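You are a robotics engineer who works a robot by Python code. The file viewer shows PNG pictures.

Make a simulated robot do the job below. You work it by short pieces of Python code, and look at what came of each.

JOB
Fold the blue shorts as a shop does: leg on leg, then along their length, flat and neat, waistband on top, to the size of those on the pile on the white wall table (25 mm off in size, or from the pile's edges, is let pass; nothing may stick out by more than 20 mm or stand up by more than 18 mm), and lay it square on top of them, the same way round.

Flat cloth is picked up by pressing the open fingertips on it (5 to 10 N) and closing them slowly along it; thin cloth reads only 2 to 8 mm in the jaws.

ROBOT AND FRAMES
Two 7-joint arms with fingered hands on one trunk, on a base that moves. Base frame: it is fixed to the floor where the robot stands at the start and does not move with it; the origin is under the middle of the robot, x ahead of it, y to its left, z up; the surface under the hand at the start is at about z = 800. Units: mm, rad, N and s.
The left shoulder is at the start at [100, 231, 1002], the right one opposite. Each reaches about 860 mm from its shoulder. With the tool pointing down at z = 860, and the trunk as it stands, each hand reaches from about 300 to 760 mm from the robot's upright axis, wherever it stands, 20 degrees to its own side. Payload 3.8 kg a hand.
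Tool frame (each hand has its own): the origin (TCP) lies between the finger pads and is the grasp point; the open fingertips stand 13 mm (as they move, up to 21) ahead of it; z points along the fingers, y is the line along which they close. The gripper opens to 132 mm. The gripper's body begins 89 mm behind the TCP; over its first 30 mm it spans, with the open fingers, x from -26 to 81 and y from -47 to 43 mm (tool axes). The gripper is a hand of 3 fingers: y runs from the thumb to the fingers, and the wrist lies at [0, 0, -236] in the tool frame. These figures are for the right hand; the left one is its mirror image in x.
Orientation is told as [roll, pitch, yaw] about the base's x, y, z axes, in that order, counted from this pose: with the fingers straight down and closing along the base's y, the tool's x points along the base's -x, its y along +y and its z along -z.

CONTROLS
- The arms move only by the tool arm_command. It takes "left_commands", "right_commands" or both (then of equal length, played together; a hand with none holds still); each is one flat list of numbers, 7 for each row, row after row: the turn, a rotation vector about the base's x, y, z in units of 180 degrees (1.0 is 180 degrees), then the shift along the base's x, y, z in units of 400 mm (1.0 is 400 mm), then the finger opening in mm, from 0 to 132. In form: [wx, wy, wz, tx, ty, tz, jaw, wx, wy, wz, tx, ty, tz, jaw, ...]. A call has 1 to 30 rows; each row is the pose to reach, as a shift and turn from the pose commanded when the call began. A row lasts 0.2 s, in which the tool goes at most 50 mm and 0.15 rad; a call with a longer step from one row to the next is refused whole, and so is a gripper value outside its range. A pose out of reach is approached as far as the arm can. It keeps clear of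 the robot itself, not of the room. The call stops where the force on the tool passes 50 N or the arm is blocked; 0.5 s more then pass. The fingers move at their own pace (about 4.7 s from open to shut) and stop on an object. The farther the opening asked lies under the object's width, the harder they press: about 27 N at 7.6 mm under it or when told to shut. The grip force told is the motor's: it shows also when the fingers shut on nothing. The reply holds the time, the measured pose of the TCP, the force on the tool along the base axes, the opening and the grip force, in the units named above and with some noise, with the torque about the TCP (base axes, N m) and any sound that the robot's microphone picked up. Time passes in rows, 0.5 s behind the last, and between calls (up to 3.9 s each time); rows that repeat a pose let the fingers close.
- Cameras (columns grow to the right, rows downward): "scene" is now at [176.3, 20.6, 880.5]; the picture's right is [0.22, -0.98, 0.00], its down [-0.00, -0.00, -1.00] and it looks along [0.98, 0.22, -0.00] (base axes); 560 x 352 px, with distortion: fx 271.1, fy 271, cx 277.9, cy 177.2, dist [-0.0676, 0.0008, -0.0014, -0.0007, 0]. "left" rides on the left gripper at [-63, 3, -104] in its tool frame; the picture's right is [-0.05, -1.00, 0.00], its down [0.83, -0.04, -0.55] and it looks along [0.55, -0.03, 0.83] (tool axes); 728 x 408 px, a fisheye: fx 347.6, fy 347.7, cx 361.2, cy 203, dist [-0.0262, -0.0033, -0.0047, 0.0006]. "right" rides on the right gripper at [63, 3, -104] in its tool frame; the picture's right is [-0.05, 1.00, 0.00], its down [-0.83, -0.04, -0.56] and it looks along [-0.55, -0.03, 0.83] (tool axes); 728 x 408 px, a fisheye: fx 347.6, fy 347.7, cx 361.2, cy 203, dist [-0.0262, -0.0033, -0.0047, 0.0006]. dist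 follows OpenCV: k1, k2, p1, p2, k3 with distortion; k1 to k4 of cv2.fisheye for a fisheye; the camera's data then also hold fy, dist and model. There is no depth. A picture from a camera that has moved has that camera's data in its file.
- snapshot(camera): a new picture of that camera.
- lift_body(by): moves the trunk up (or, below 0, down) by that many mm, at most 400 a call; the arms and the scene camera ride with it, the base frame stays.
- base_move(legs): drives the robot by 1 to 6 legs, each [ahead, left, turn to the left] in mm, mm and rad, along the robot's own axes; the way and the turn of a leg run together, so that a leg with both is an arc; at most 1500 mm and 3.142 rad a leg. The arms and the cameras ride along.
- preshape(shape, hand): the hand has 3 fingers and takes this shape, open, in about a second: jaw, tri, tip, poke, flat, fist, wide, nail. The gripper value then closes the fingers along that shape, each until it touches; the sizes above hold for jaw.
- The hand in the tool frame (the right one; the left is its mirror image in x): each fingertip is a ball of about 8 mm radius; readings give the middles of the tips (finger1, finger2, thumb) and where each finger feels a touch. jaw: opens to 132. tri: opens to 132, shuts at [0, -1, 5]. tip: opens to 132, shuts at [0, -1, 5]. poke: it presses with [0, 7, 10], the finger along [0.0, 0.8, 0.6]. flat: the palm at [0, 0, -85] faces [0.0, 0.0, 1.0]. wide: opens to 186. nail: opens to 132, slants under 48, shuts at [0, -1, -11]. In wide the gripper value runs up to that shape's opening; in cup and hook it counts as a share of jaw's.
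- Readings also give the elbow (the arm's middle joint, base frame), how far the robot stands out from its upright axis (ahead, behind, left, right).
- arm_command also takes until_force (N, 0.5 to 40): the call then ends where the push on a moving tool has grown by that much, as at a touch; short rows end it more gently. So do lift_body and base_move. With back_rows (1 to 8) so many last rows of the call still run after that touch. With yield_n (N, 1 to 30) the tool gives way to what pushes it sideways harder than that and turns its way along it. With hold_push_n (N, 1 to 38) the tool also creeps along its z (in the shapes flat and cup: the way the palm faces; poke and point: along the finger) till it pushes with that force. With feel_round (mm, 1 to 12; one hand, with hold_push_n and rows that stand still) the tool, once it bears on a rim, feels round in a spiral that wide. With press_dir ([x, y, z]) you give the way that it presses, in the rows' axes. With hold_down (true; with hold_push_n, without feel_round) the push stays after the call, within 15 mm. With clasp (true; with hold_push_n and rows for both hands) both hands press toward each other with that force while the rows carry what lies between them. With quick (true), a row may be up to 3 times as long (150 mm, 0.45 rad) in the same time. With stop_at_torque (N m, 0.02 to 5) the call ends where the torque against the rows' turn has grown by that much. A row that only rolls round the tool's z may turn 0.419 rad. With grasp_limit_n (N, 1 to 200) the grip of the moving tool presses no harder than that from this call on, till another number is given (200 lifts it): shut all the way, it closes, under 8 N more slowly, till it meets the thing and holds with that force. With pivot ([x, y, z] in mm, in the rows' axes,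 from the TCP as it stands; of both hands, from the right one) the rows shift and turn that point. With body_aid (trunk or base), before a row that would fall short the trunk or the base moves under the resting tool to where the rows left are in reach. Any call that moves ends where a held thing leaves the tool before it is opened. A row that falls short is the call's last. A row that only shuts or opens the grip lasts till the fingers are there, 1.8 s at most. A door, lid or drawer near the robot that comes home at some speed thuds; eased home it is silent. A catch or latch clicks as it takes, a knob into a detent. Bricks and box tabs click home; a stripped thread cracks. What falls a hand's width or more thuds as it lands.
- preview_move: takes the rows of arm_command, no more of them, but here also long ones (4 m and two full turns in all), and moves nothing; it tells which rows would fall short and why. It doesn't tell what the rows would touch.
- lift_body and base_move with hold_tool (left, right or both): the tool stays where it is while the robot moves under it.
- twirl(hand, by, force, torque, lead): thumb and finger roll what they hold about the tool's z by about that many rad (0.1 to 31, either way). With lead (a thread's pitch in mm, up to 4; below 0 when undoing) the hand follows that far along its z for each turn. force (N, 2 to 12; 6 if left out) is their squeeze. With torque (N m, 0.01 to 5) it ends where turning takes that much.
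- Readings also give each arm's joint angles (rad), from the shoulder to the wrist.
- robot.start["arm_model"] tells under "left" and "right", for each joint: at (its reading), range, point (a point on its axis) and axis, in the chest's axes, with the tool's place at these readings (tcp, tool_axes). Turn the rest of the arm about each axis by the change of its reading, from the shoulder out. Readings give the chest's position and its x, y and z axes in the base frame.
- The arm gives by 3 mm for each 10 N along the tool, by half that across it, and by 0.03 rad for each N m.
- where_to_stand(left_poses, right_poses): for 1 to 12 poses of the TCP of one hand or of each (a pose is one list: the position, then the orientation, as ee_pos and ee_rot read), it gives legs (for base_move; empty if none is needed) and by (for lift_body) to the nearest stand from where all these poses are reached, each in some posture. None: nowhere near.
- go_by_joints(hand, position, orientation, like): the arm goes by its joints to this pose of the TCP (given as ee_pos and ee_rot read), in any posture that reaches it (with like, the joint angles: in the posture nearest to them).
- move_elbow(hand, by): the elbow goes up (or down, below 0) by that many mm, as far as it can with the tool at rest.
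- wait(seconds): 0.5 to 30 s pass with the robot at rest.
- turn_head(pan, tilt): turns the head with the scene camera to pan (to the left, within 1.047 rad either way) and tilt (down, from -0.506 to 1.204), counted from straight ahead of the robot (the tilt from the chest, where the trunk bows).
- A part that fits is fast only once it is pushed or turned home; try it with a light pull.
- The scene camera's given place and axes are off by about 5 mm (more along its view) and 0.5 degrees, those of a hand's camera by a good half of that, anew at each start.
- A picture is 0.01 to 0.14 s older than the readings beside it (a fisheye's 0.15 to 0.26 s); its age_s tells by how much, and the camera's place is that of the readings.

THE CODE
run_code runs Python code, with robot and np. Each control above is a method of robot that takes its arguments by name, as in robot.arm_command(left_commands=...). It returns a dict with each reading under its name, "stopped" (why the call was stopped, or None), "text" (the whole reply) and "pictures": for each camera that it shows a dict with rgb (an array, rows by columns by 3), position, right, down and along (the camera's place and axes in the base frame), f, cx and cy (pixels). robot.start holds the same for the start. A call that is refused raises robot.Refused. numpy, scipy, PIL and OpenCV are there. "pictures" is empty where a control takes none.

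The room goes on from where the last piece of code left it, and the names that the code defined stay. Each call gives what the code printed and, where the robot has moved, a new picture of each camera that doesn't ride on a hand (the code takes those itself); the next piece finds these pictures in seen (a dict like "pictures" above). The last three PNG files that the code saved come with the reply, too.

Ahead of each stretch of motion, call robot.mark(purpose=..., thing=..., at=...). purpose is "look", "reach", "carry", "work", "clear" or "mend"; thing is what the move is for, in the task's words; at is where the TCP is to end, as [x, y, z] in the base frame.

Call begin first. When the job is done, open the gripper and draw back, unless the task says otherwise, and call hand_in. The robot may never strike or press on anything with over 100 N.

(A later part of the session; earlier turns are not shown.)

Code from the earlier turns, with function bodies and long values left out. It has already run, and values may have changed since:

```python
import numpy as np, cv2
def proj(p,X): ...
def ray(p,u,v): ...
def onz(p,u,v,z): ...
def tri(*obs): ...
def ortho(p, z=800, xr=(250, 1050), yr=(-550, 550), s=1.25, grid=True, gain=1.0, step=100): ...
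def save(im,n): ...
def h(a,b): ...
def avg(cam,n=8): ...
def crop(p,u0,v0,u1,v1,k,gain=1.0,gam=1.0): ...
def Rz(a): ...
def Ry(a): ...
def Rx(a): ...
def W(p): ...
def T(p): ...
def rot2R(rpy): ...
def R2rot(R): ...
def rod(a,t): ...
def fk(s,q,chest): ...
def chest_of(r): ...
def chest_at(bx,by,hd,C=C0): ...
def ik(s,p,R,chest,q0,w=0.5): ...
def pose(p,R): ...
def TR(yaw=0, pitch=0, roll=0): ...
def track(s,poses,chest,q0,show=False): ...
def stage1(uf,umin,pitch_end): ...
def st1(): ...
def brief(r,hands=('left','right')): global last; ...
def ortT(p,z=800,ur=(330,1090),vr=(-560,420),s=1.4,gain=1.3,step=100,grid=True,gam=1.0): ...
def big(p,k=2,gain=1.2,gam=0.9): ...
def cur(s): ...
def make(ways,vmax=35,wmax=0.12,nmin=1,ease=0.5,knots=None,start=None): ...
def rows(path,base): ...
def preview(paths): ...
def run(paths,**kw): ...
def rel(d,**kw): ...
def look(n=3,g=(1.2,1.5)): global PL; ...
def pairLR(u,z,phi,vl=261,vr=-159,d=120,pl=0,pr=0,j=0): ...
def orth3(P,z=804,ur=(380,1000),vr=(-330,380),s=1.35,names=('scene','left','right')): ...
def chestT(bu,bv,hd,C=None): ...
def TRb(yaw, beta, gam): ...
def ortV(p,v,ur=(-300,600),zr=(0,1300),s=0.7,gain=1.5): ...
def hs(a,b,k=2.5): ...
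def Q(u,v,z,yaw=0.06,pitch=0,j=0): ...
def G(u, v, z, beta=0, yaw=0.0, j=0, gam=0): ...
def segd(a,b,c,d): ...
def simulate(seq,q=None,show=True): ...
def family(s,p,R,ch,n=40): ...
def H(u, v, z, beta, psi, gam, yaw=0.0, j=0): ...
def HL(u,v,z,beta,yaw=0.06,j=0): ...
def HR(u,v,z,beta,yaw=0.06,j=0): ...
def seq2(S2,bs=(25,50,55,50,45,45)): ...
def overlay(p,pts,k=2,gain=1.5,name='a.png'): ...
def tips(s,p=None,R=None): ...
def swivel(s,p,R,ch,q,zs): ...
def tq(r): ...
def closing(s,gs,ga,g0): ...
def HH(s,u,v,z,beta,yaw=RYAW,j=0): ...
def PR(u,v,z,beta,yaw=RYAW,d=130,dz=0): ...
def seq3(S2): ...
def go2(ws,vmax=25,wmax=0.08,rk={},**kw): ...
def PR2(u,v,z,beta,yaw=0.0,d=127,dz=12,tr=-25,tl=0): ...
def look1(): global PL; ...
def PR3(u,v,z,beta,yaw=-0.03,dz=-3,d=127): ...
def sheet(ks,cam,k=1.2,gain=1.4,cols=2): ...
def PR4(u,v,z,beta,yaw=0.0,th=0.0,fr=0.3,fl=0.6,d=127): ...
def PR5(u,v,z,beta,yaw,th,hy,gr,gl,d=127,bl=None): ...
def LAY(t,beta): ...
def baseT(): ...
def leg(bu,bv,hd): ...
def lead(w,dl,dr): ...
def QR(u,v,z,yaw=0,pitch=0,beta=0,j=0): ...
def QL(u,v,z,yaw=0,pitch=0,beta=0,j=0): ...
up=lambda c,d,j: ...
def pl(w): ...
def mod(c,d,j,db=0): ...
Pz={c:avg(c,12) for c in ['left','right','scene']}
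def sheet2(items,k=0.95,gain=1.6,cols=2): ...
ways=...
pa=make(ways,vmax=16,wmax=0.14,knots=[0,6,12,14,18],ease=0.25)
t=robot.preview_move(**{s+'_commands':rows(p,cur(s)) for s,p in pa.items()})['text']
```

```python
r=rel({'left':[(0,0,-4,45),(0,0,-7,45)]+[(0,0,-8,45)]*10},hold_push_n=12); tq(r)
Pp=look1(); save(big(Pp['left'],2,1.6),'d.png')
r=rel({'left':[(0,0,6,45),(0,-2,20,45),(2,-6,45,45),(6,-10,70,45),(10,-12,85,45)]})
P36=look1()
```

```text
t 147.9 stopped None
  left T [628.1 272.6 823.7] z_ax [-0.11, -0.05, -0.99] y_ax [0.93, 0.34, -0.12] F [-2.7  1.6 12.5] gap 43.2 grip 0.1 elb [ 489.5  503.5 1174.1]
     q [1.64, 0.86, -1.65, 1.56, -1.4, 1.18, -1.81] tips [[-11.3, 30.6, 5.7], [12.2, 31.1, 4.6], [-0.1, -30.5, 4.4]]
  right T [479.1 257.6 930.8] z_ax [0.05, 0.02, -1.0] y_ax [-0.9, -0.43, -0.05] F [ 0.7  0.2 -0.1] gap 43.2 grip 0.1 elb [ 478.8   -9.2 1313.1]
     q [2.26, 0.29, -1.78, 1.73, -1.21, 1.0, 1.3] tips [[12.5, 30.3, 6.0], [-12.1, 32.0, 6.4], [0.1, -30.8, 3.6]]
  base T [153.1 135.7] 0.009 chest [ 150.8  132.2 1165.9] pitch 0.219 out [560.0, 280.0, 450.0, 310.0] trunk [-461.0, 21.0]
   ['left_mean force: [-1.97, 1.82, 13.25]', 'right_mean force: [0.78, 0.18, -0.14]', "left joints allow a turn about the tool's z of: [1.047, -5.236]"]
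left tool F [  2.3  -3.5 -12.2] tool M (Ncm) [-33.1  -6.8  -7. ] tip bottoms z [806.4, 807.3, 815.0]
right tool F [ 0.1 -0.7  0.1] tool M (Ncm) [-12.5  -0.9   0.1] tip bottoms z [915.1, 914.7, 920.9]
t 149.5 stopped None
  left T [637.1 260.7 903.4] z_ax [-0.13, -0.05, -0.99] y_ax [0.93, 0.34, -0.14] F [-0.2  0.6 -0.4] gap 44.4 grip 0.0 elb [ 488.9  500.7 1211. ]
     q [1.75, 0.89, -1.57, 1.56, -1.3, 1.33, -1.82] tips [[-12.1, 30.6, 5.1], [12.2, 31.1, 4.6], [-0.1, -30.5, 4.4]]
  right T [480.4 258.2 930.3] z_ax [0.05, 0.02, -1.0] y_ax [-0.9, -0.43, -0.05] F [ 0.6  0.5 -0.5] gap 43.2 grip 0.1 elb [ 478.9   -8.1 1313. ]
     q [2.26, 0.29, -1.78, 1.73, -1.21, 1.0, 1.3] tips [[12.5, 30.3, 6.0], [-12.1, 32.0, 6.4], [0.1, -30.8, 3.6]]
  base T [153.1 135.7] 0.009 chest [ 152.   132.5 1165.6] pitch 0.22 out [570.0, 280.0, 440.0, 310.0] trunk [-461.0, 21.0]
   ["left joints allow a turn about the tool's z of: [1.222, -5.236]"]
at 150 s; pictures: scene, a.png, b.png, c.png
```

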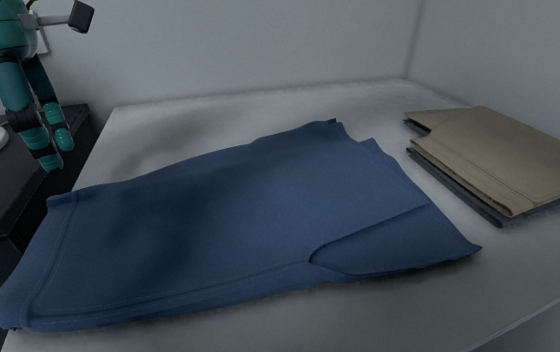

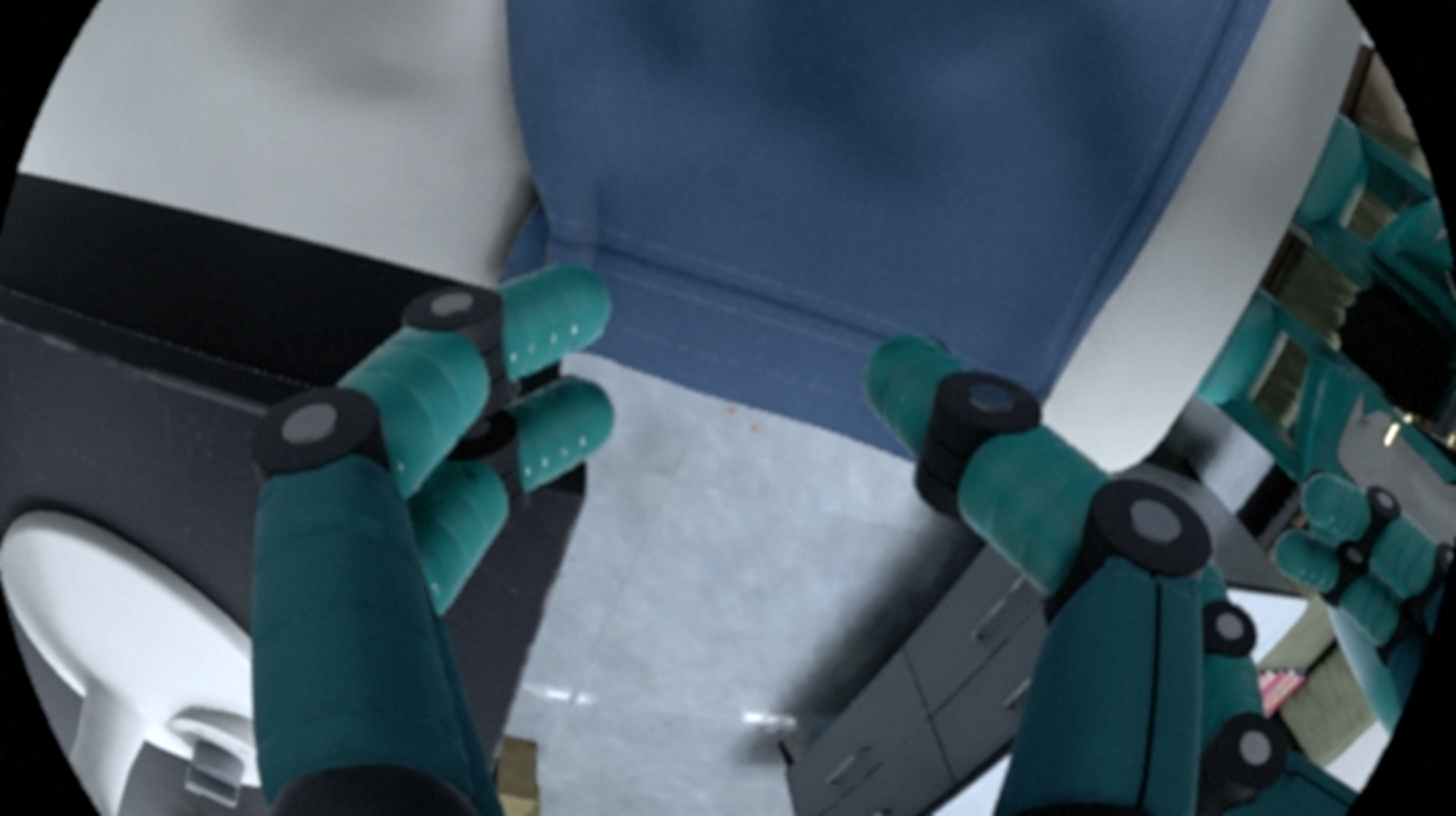

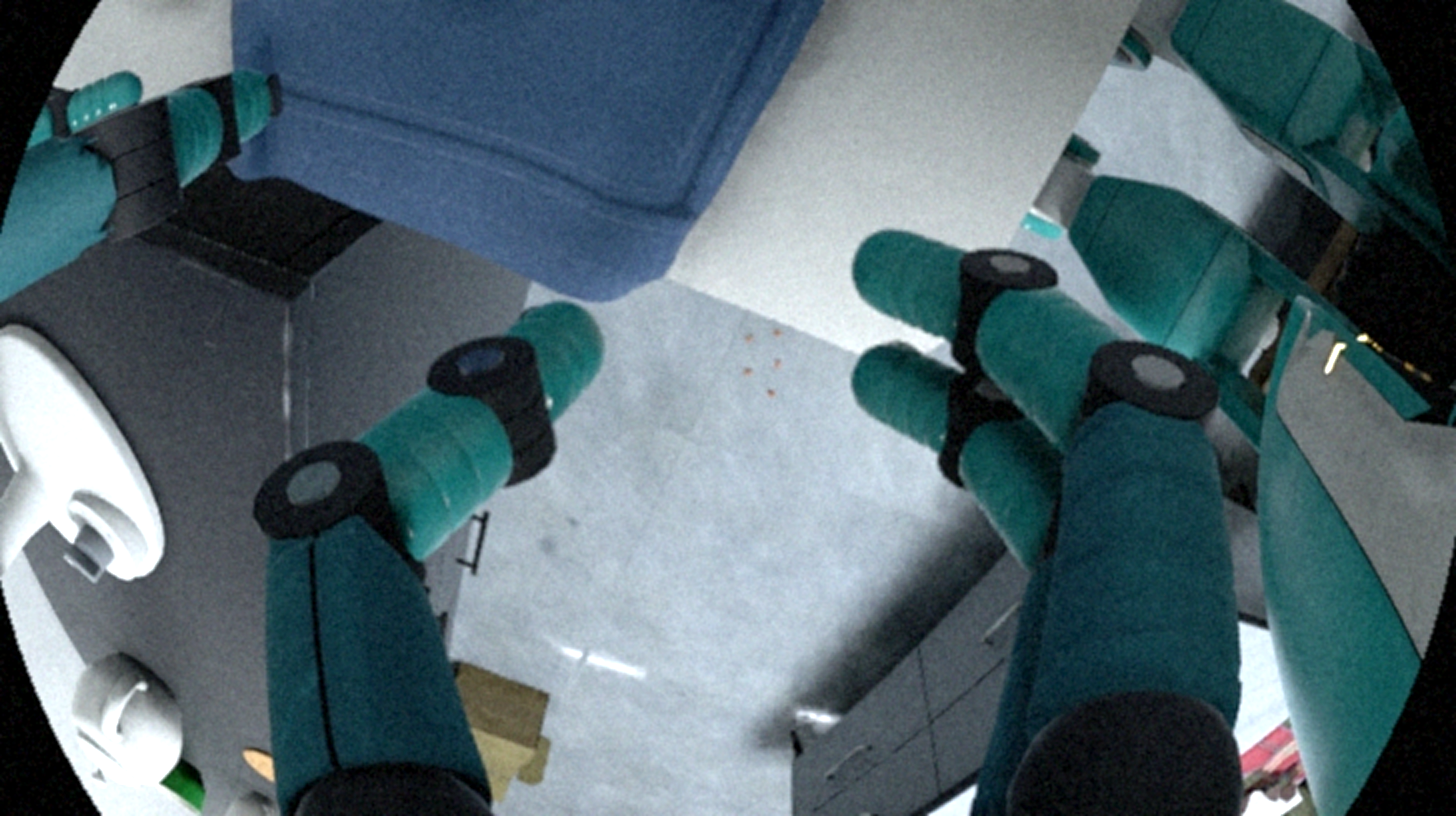

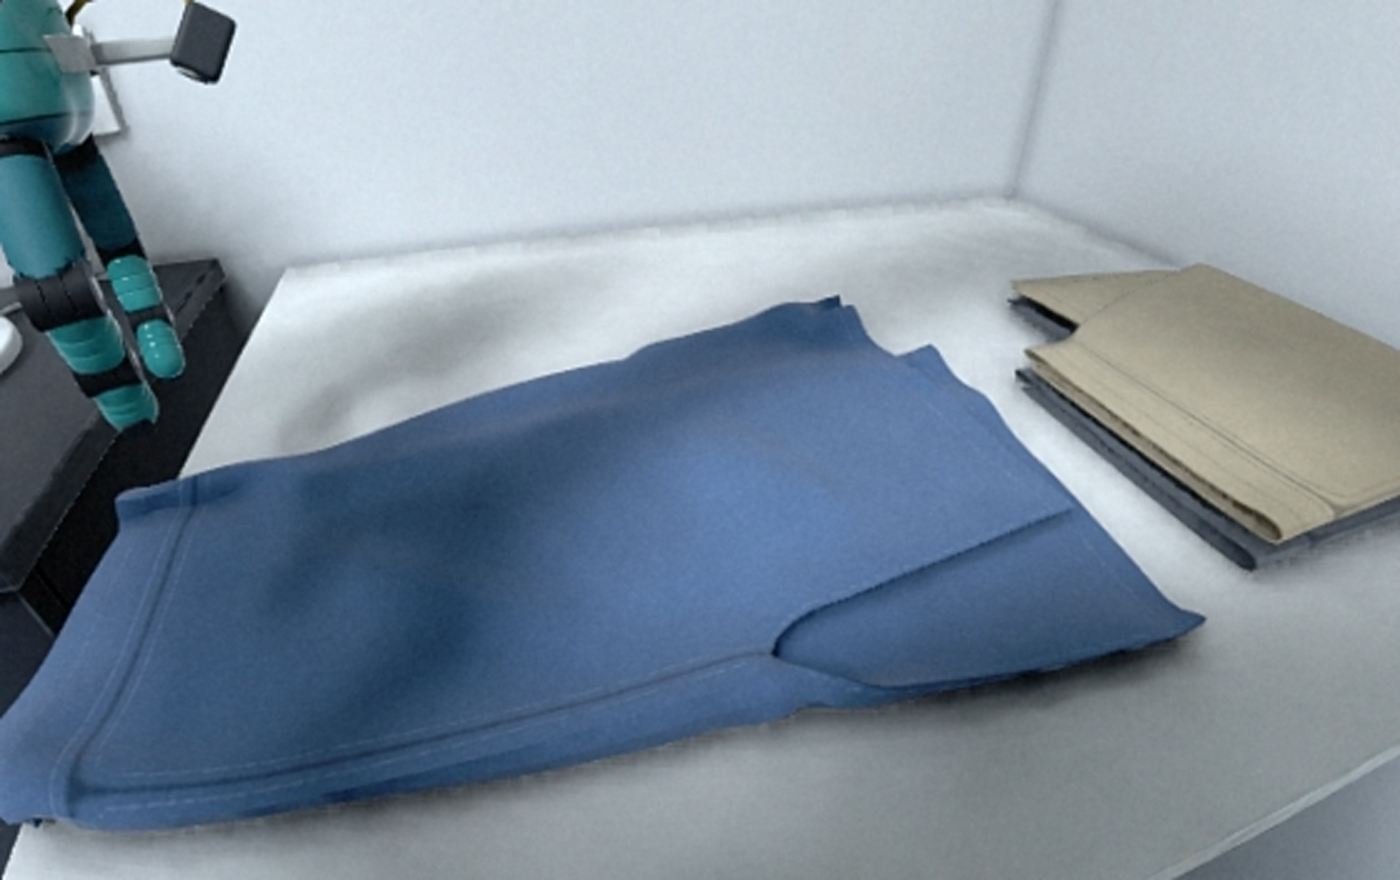

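```python
Pz2={c:avg(c,12) for c in ['left','right','scene']}
save(np.hstack([crop(Pz['scene'],25,170,115,240,7,2.2,0.9),crop(Pz2['scene'],25,170,115,240,7,2.2,0.9)]),'a.png')
save(crop(Pz2['left'],220,70,360,200,7,1.9,0.9),'b.png')
save(crop(Pz2['right'],90,10,210,110,9,1.9,0.9),'c.png')
```

```text
at 150 s; pictures: a.png, b.png, c.png
```

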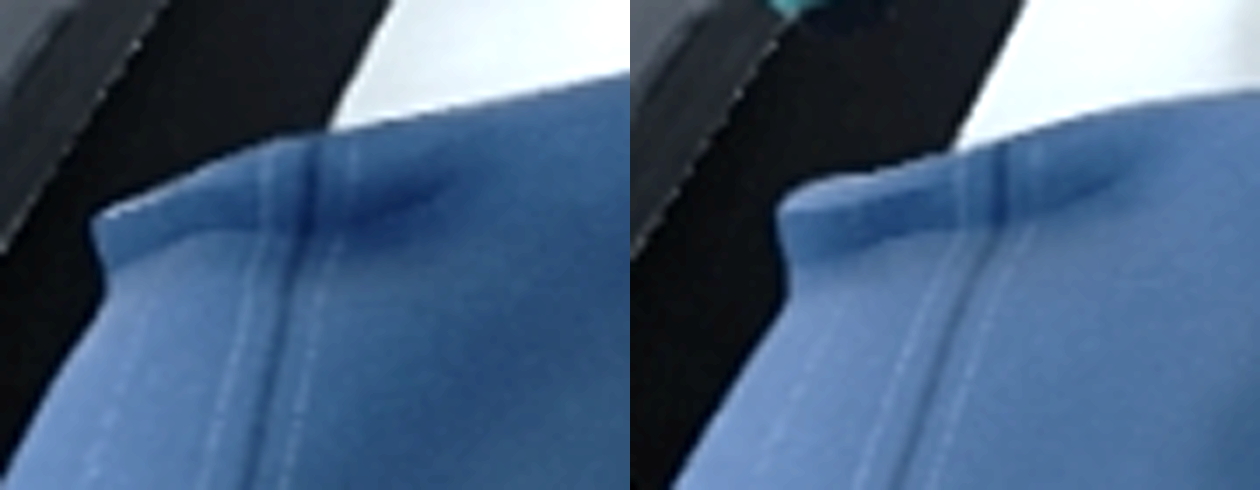

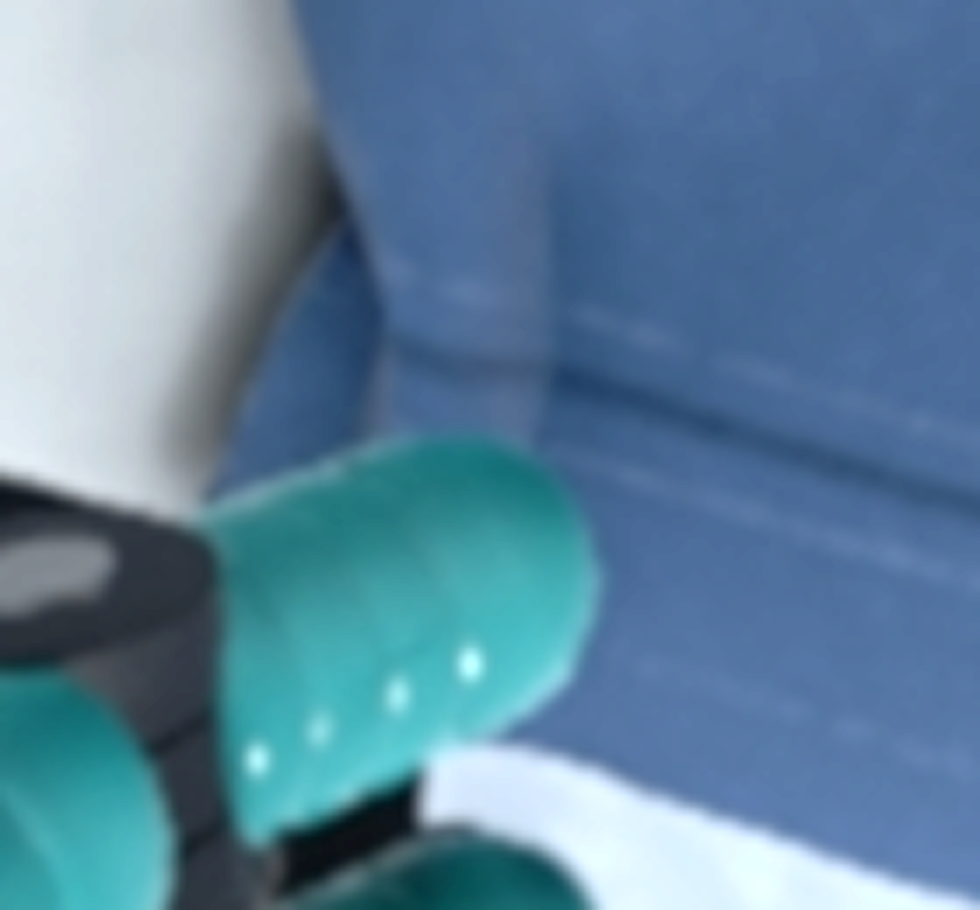

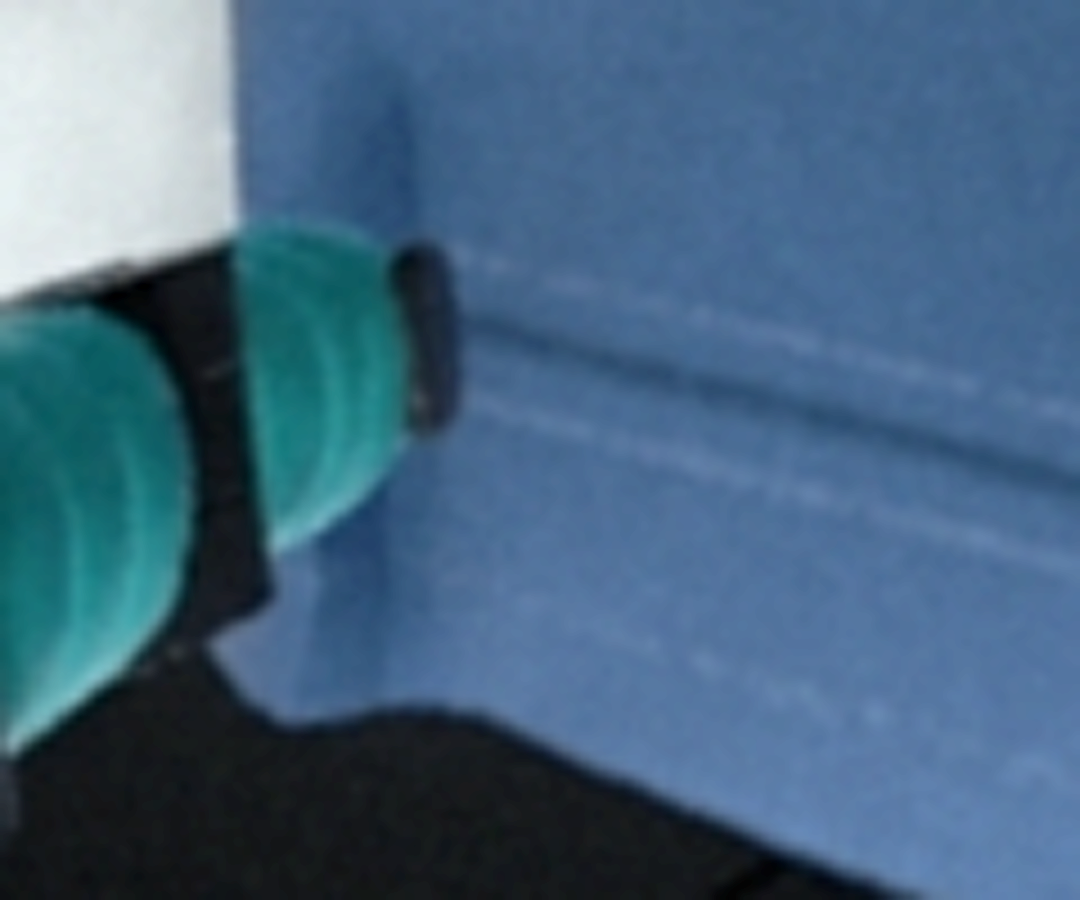

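```python
robot.mark(purpose='reach',thing='blue shorts',at=[float(x) for x in W([540,55,825])])
r=robot.base_move(legs=[[0,0,-0.55]]); brief(r)
r=robot.turn_head(pan=0.35,tilt=0.62); brief(r)
P37=look(3)
```

```text
t 151.3 stopped None
  left T [633.3  -9.6 902.8] z_ax [-0.14, 0.02, -0.99] y_ax [0.97, -0.19, -0.14] F [ 0.2  0.1 -0.5] gap 44.0 grip 0.0 elb [ 631.   272.7 1211. ]
     q [1.75, 0.89, -1.57, 1.56, -1.3, 1.34, -1.82] tips [[-12.1, 30.6, 5.1], [12.2, 31.1, 4.6], [-0.1, -30.5, 4.4]]
  right T [497.6  68.9 930.3] z_ax [0.05, -0.0, -1.0] y_ax [-0.99, 0.1, -0.05] F [ 0.5 -0.3 -0.5] gap 43.2 grip 0.1 elb [ 358.8 -158.1 1312. ]
     q [2.26, 0.29, -1.78, 1.73, -1.21, 1.0, 1.3] tips [[12.5, 30.3, 6.0], [-12.1, 32.0, 6.4], [0.1, -30.8, 3.6]]
  base T [151.  136.5] -0.54 chest [ 151.8  131.8 1165.9] pitch 0.22 out [570.0, 280.0, 440.0, 310.0] trunk [-461.0, 21.0]
t 152.7 stopped None
  left T [633.4  -9.1 902.7] z_ax [-0.14, 0.02, -0.99] y_ax [0.97, -0.19, -0.14] F [ 0.3  0.4 -0.6] gap 44.0 grip 0.0 elb [ 631.2  273.7 1210.9]
     q [1.75, 0.89, -1.57, 1.56, -1.3, 1.33, -1.82] tips [[-12.1, 30.6, 5.1], [12.2, 31.1, 4.6], [-0.1, -30.5, 4.4]]
  right T [497.6  69.4 930.3] z_ax [0.05, -0.0, -1.0] y_ax [-0.99, 0.1, -0.05] F [ 0.4 -0.1 -0.6] gap 43.2 grip 0.1 elb [ 358.8 -158.1 1312. ]
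     q [2.26, 0.29, -1.78, 1.73, -1.21, 1.0, 1.3] tips [[12.5, 30.3, 6.0], [-12.1, 32.0, 6.4], [0.1, -30.8, 3.6]]
  base T [151.  136.5] -0.54 chest [ 151.8  132.2 1165.9] pitch 0.22 out [570.0, 280.0, 440.0, 310.0] trunk [-461.0, 21.0]
at 153 s; pictures: scene, a.png, b.png, c.png
```

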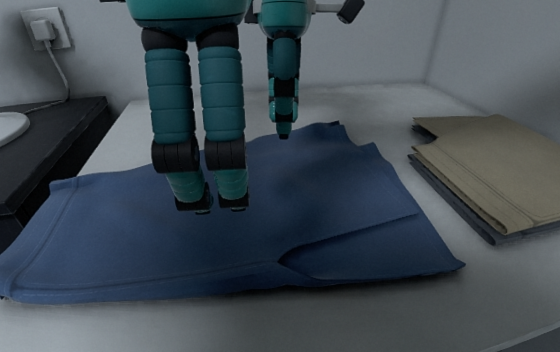

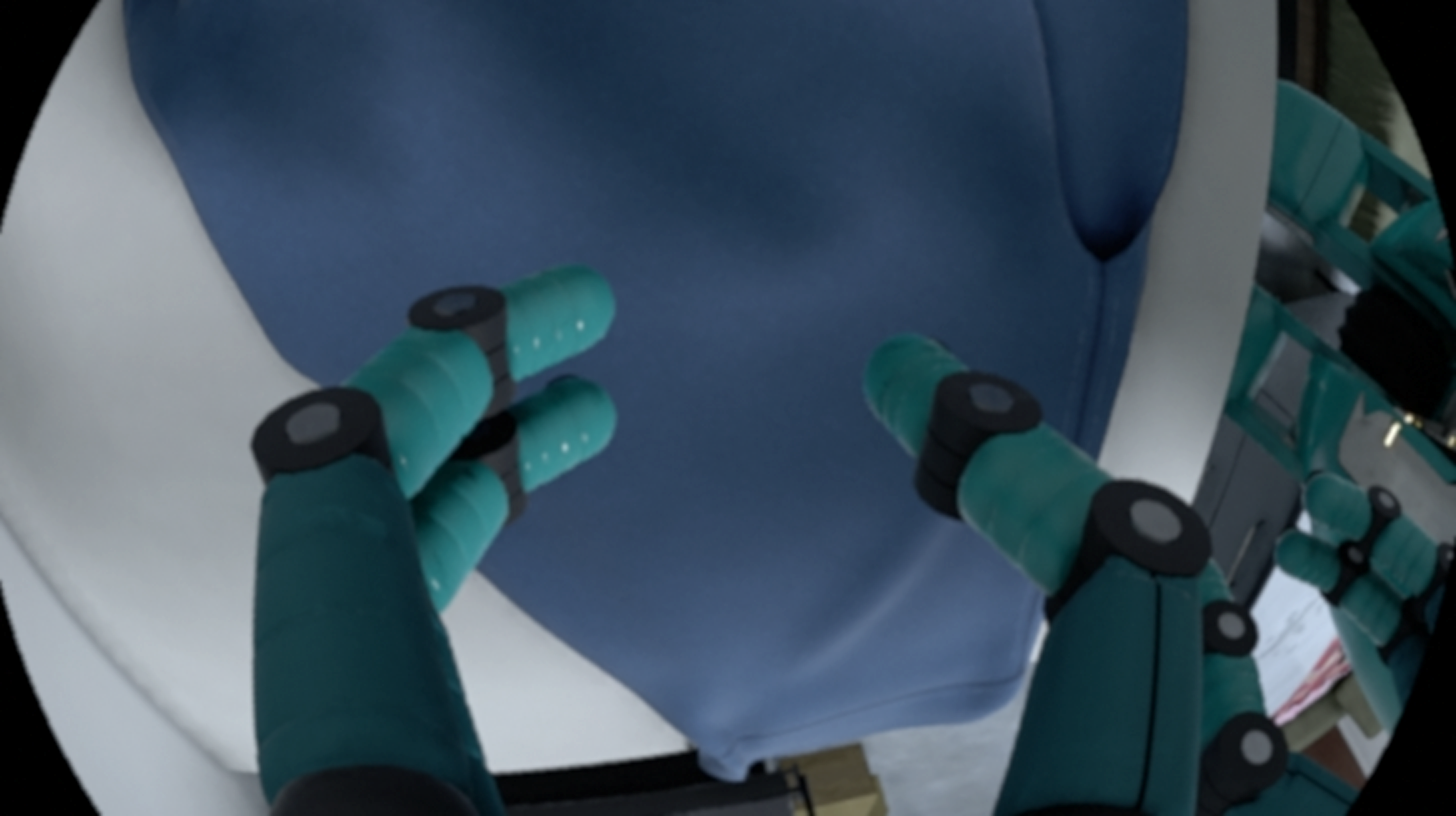

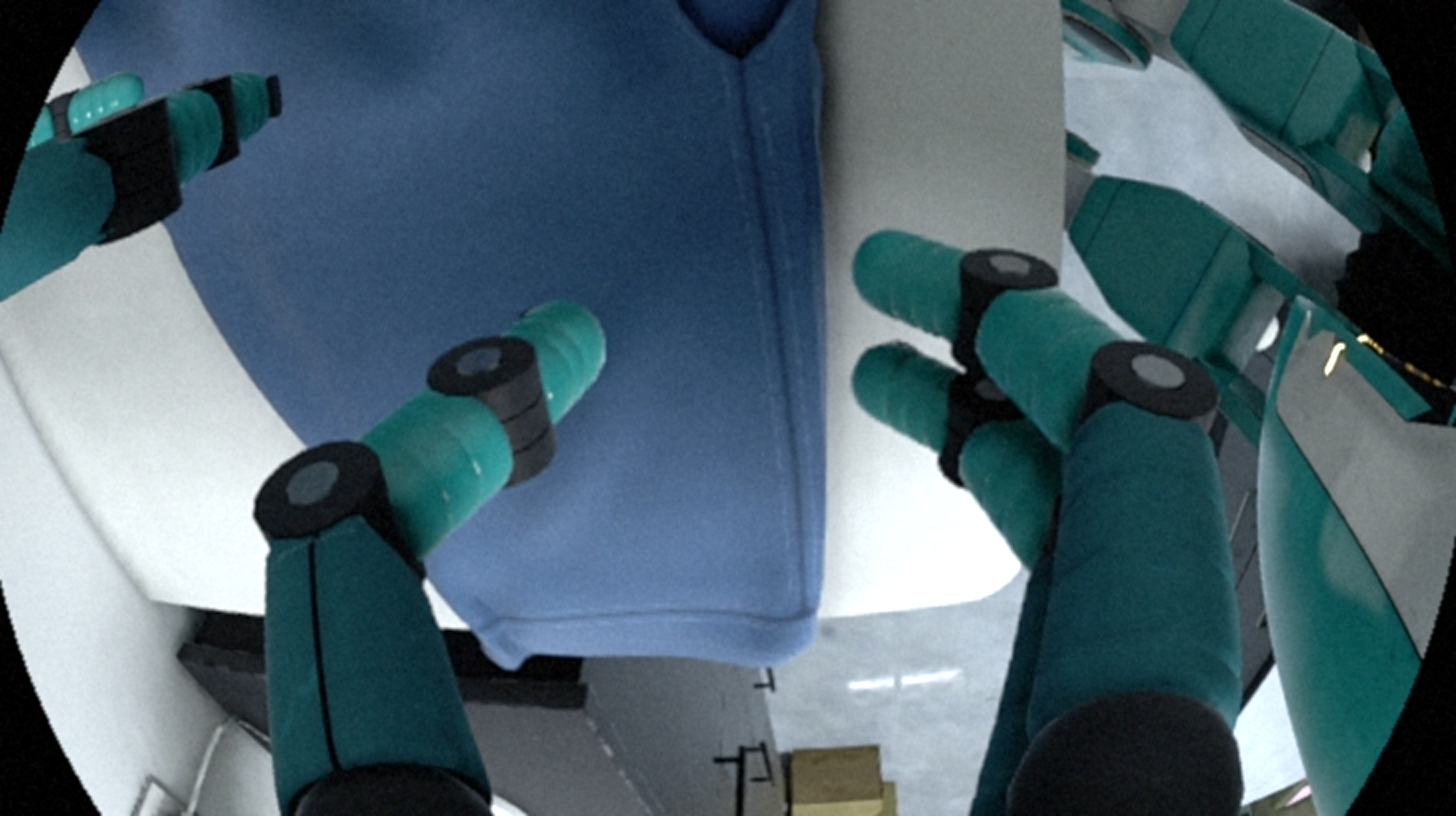

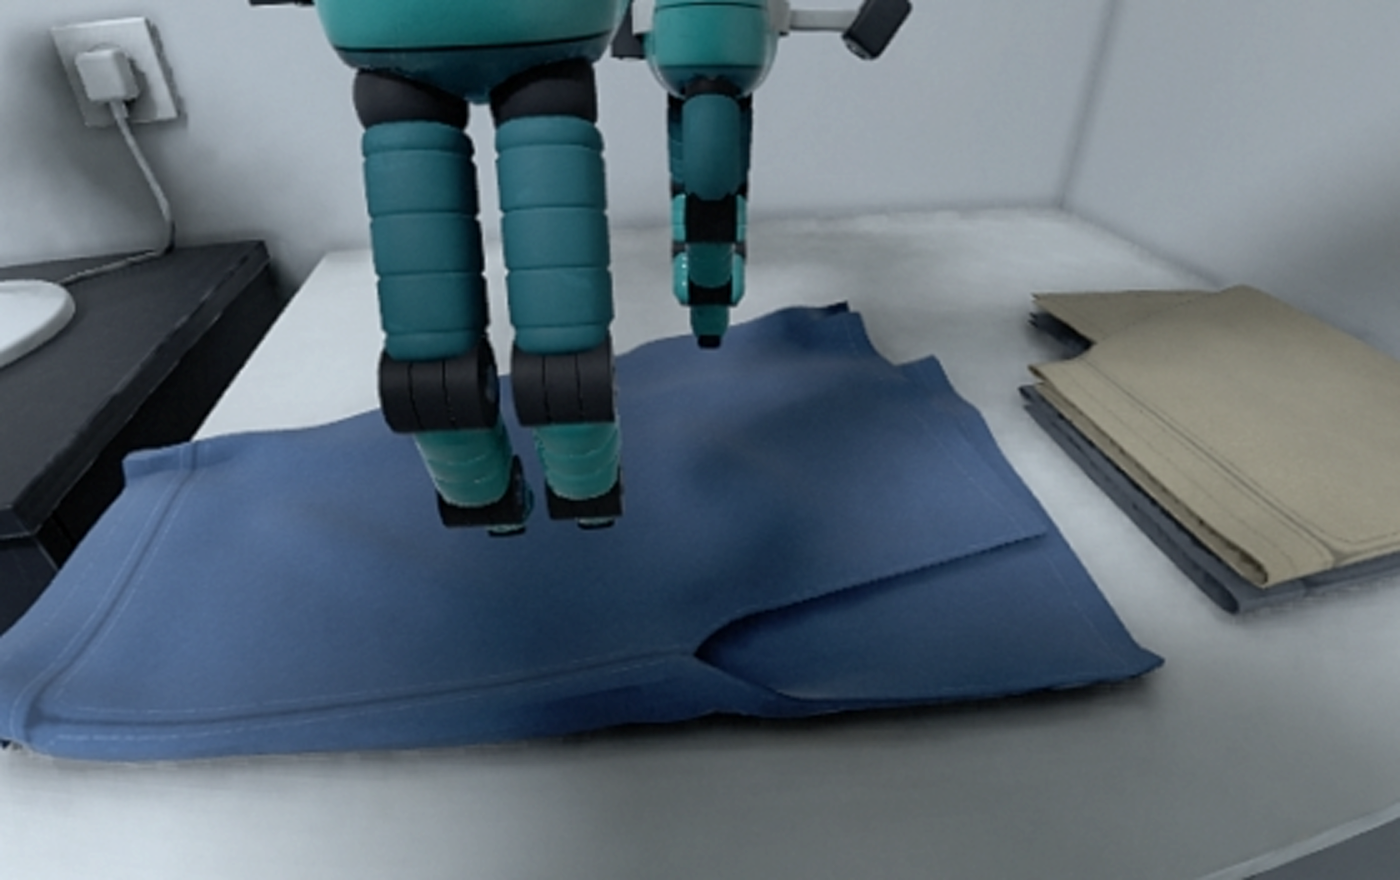

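```python
for c,n in (('scene','a.png'),('right','b.png'),('left','c.png')):
    save(ortT(P37[c],z=810,ur=(370,900),vr=(-260,380),s=2.0,gain=1.9 if c=='scene' else 1.6,step=50),n)
X,e=tri((P37['scene'],*hs(694,656)),(P37['right'],*h(741,58)),(P37['left'],*h(1103,262))); print('crotch',T(X),e)
```

```text
crotch [490.1  27.8 817.6] [array([ 2.5, -1.5]), array([3.9, 2.4]), array([-2.4,  0.6])]
at 153 s; pictures: a.png, b.png, c.png
```

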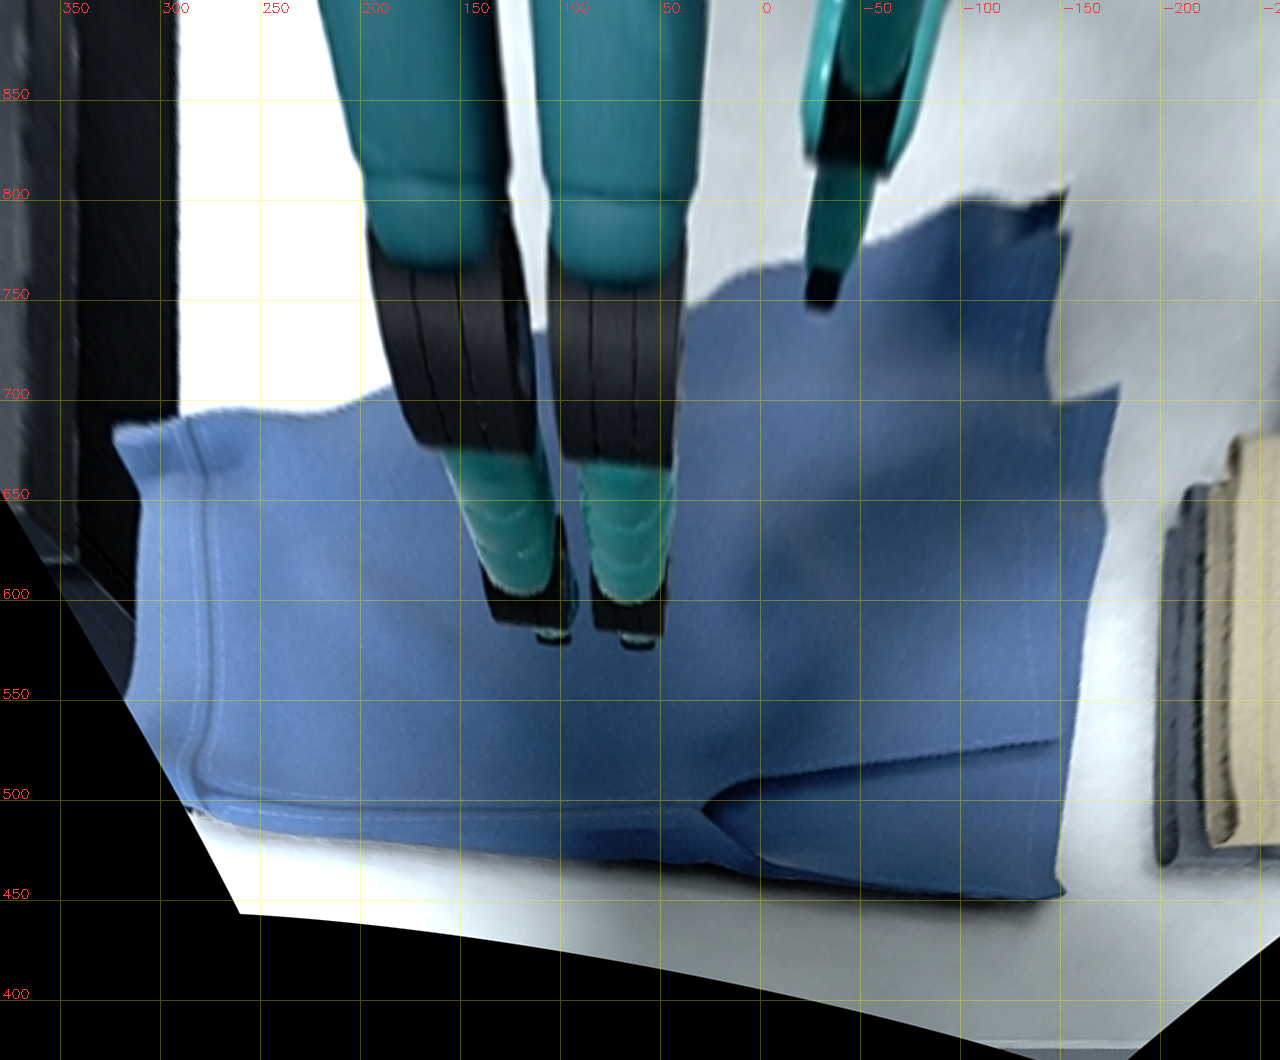

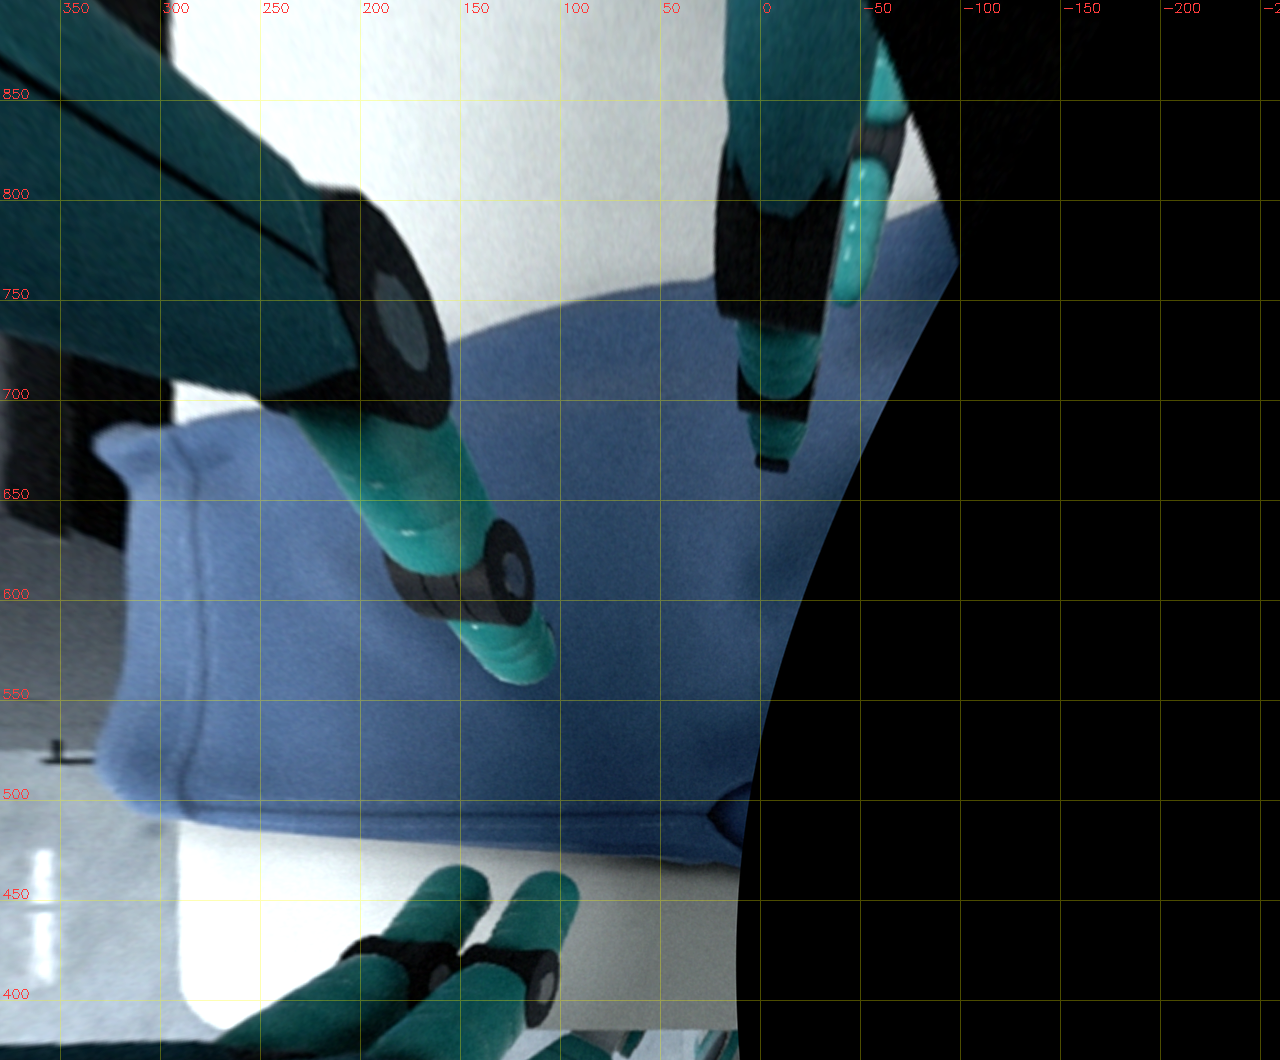

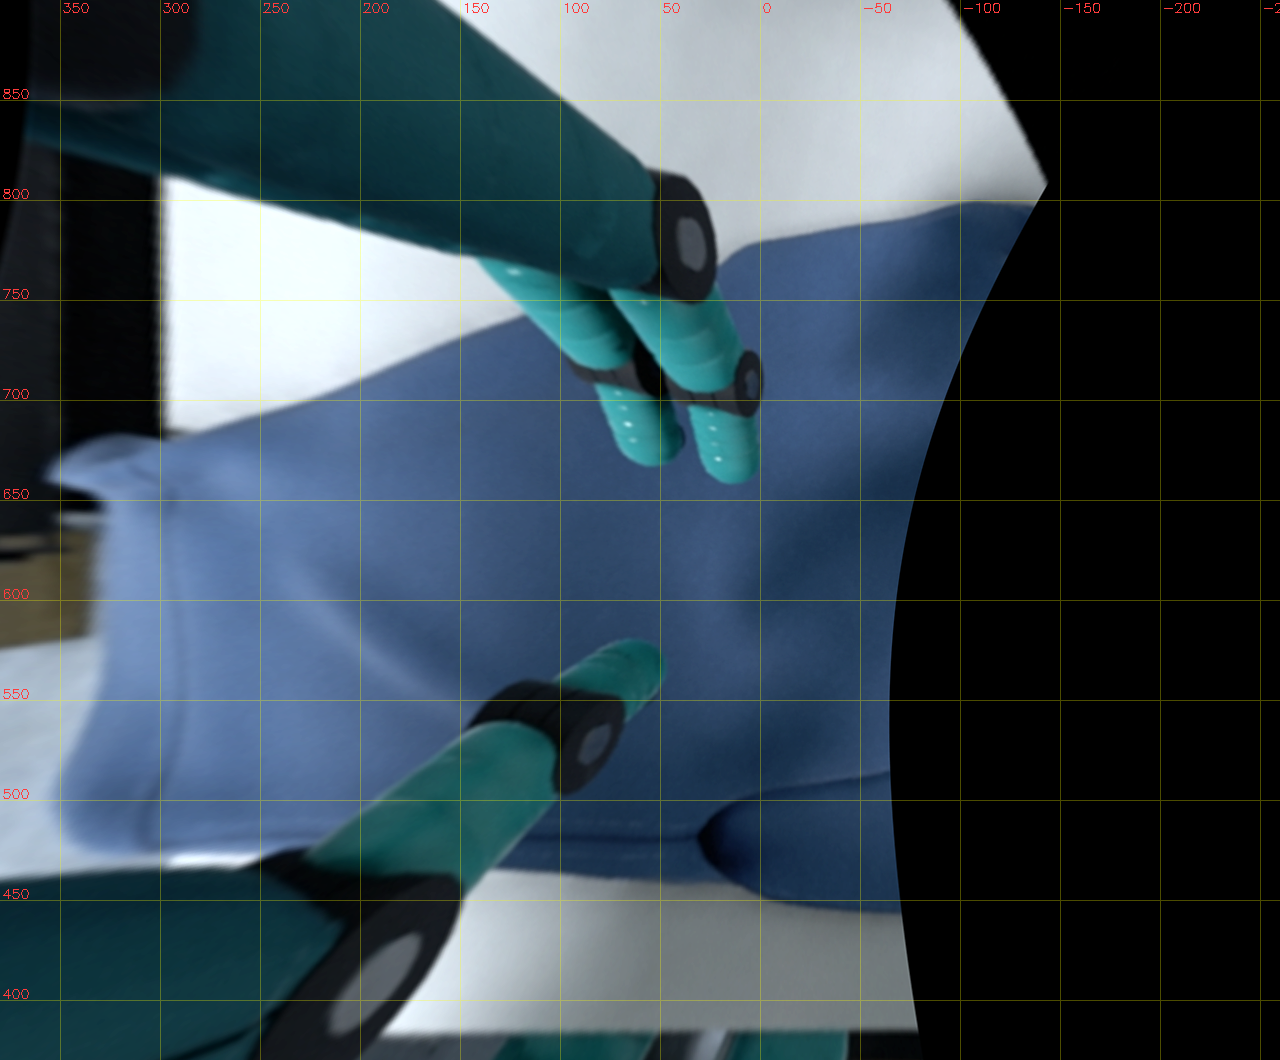

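```python
ways={'left':[QL(652,-14,865,-0.05,2,0,45),QL(655,-15,827,0.0,0,0,45)],'right':[QR(538,90,870,-0.03,0,0,45),QR(545,95,827,0.0,0,0,45)]}
pa=make(ways,vmax=22,wmax=0.1); preview(pa)
r=run(pa); tq(r)
robot.mark(purpose='work',thing='blue shorts',at=[float(x) for x in W([499,91,822])])
r=rel({'left':[(0,0,-2,45)]+[(0,0,-3,45)]*5,'right':[(0,0,-2,45)]+[(0,0,-3,45)]*5},hold_push_n=2); tq(r)
P38=look1()
```

```text
7 rows; every row is in reach
left fingertips at the last pose, as now bent (base frame): [[684.0, 61.0, 822.0], [681.0, 84.0, 822.0], [621.0, 65.0, 822.0]]
right fingertips at the last pose, as now bent (base frame): [[500.0, 148.0, 821.0], [496.0, 172.0, 821.0], [559.0, 168.0, 823.0]]
t 154.5 stopped None
  left T [655.2 -14.9 827.3] z_ax [-0.0, 0.0, -1.0] y_ax [1.0, -0.01, -0.0] F [0.  0.2 0. ] gap 44.0 grip 0.1 elb [ 630.6  260.7 1178. ]
     q [1.67, 0.82, -1.65, 1.53, -1.52, 1.17, -1.56] tips [[-12.1, 30.6, 5.1], [12.2, 31.1, 4.6], [-0.1, -30.5, 4.4]]
  right T [544.8  95.5 826.5] z_ax [-0.0, -0.0, -1.0] y_ax [-1.0, 0.0, 0.0] F [ 0.8 -0.4 -0.2] gap 43.2 grip 0.1 elb [ 389.9 -111.8 1210.9]
     q [2.03, 0.02, -1.85, 1.32, -1.24, 1.02, 1.04] tips [[12.5, 30.3, 6.0], [-12.1, 32.0, 6.4], [0.1, -30.8, 3.6]]
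  base T [151.  136.5] -0.54 chest [ 151.9  132.2 1165.9] pitch 0.22 out [570.0, 280.0, 440.0, 320.0] trunk [-461.0, 21.0]
   ["left joints allow a turn about the tool's z of: [1.396, -4.538]", "right joints allow a turn about the tool's z of: [2.793, -4.014]"]
left tool F [ 0.2  0.  -0. ] tool M (Ncm) [ 0.2 -2.  -1. ] tip bottoms z [814.1, 814.6, 815.0]
right tool F [ 0.4 -0.8  0.2] tool M (Ncm) [-12.4  -5.6  -0.1] tip bottoms z [812.6, 812.1, 814.8]
t 156.2 stopped None
  left T [655.  -15.  819.9] z_ax [-0.0, -0.0, -1.0] y_ax [1.0, -0.01, -0.0] F [0.5 0.6 3.2] gap 46.0 grip 0.1 elb [ 630.3  259.6 1173.2]
     q [1.66, 0.81, -1.66, 1.52, -1.53, 1.16, -1.56] tips [[-12.1, 30.6, 5.1], [12.2, 31.1, 4.6], [0.5, -32.1, 4.4]]
  right T [544.2  95.2 820.2] z_ax [-0.0, -0.0, -1.0] y_ax [-1.0, 0.0, 0.0] F [ 0.2 -0.4  1.4] gap 44.0 grip 0.2 elb [ 391.1 -111.7 1207. ]
     q [2.02, 0.02, -1.85, 1.31, -1.24, 1.01, 1.04] tips [[12.0, 30.0, 4.7], [-12.3, 30.5, 5.1], [0.1, -30.8, 3.6]]
  base T [151.  136.5] -0.54 chest [ 151.4  132.4 1165.9] pitch 0.219 out [570.0, 280.0, 430.0, 320.0] trunk [-461.0, 21.0]
   ['left_mean force: [0.13, 0.4, 1.05]', 'right_mean force: [0.43, -0.28, 1.03]', "left joints allow a turn about the tool's z of: [1.396, -4.538]", "right joints allow a turn about the tool's z of: [2.793, -4.014]"]
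left tool F [ 0.6  0.5 -3.2] tool M (Ncm) [-6.7 -2.8 -3. ] tip bottoms z [806.8, 807.3, 807.5]
right tool F [ 0.4 -0.2 -1.4] tool M (Ncm) [-7.7 -3.  -1. ] tip bottoms z [807.6, 807.2, 808.5]
at 156 s; pictures: scene, a.png, b.png, c.png
```

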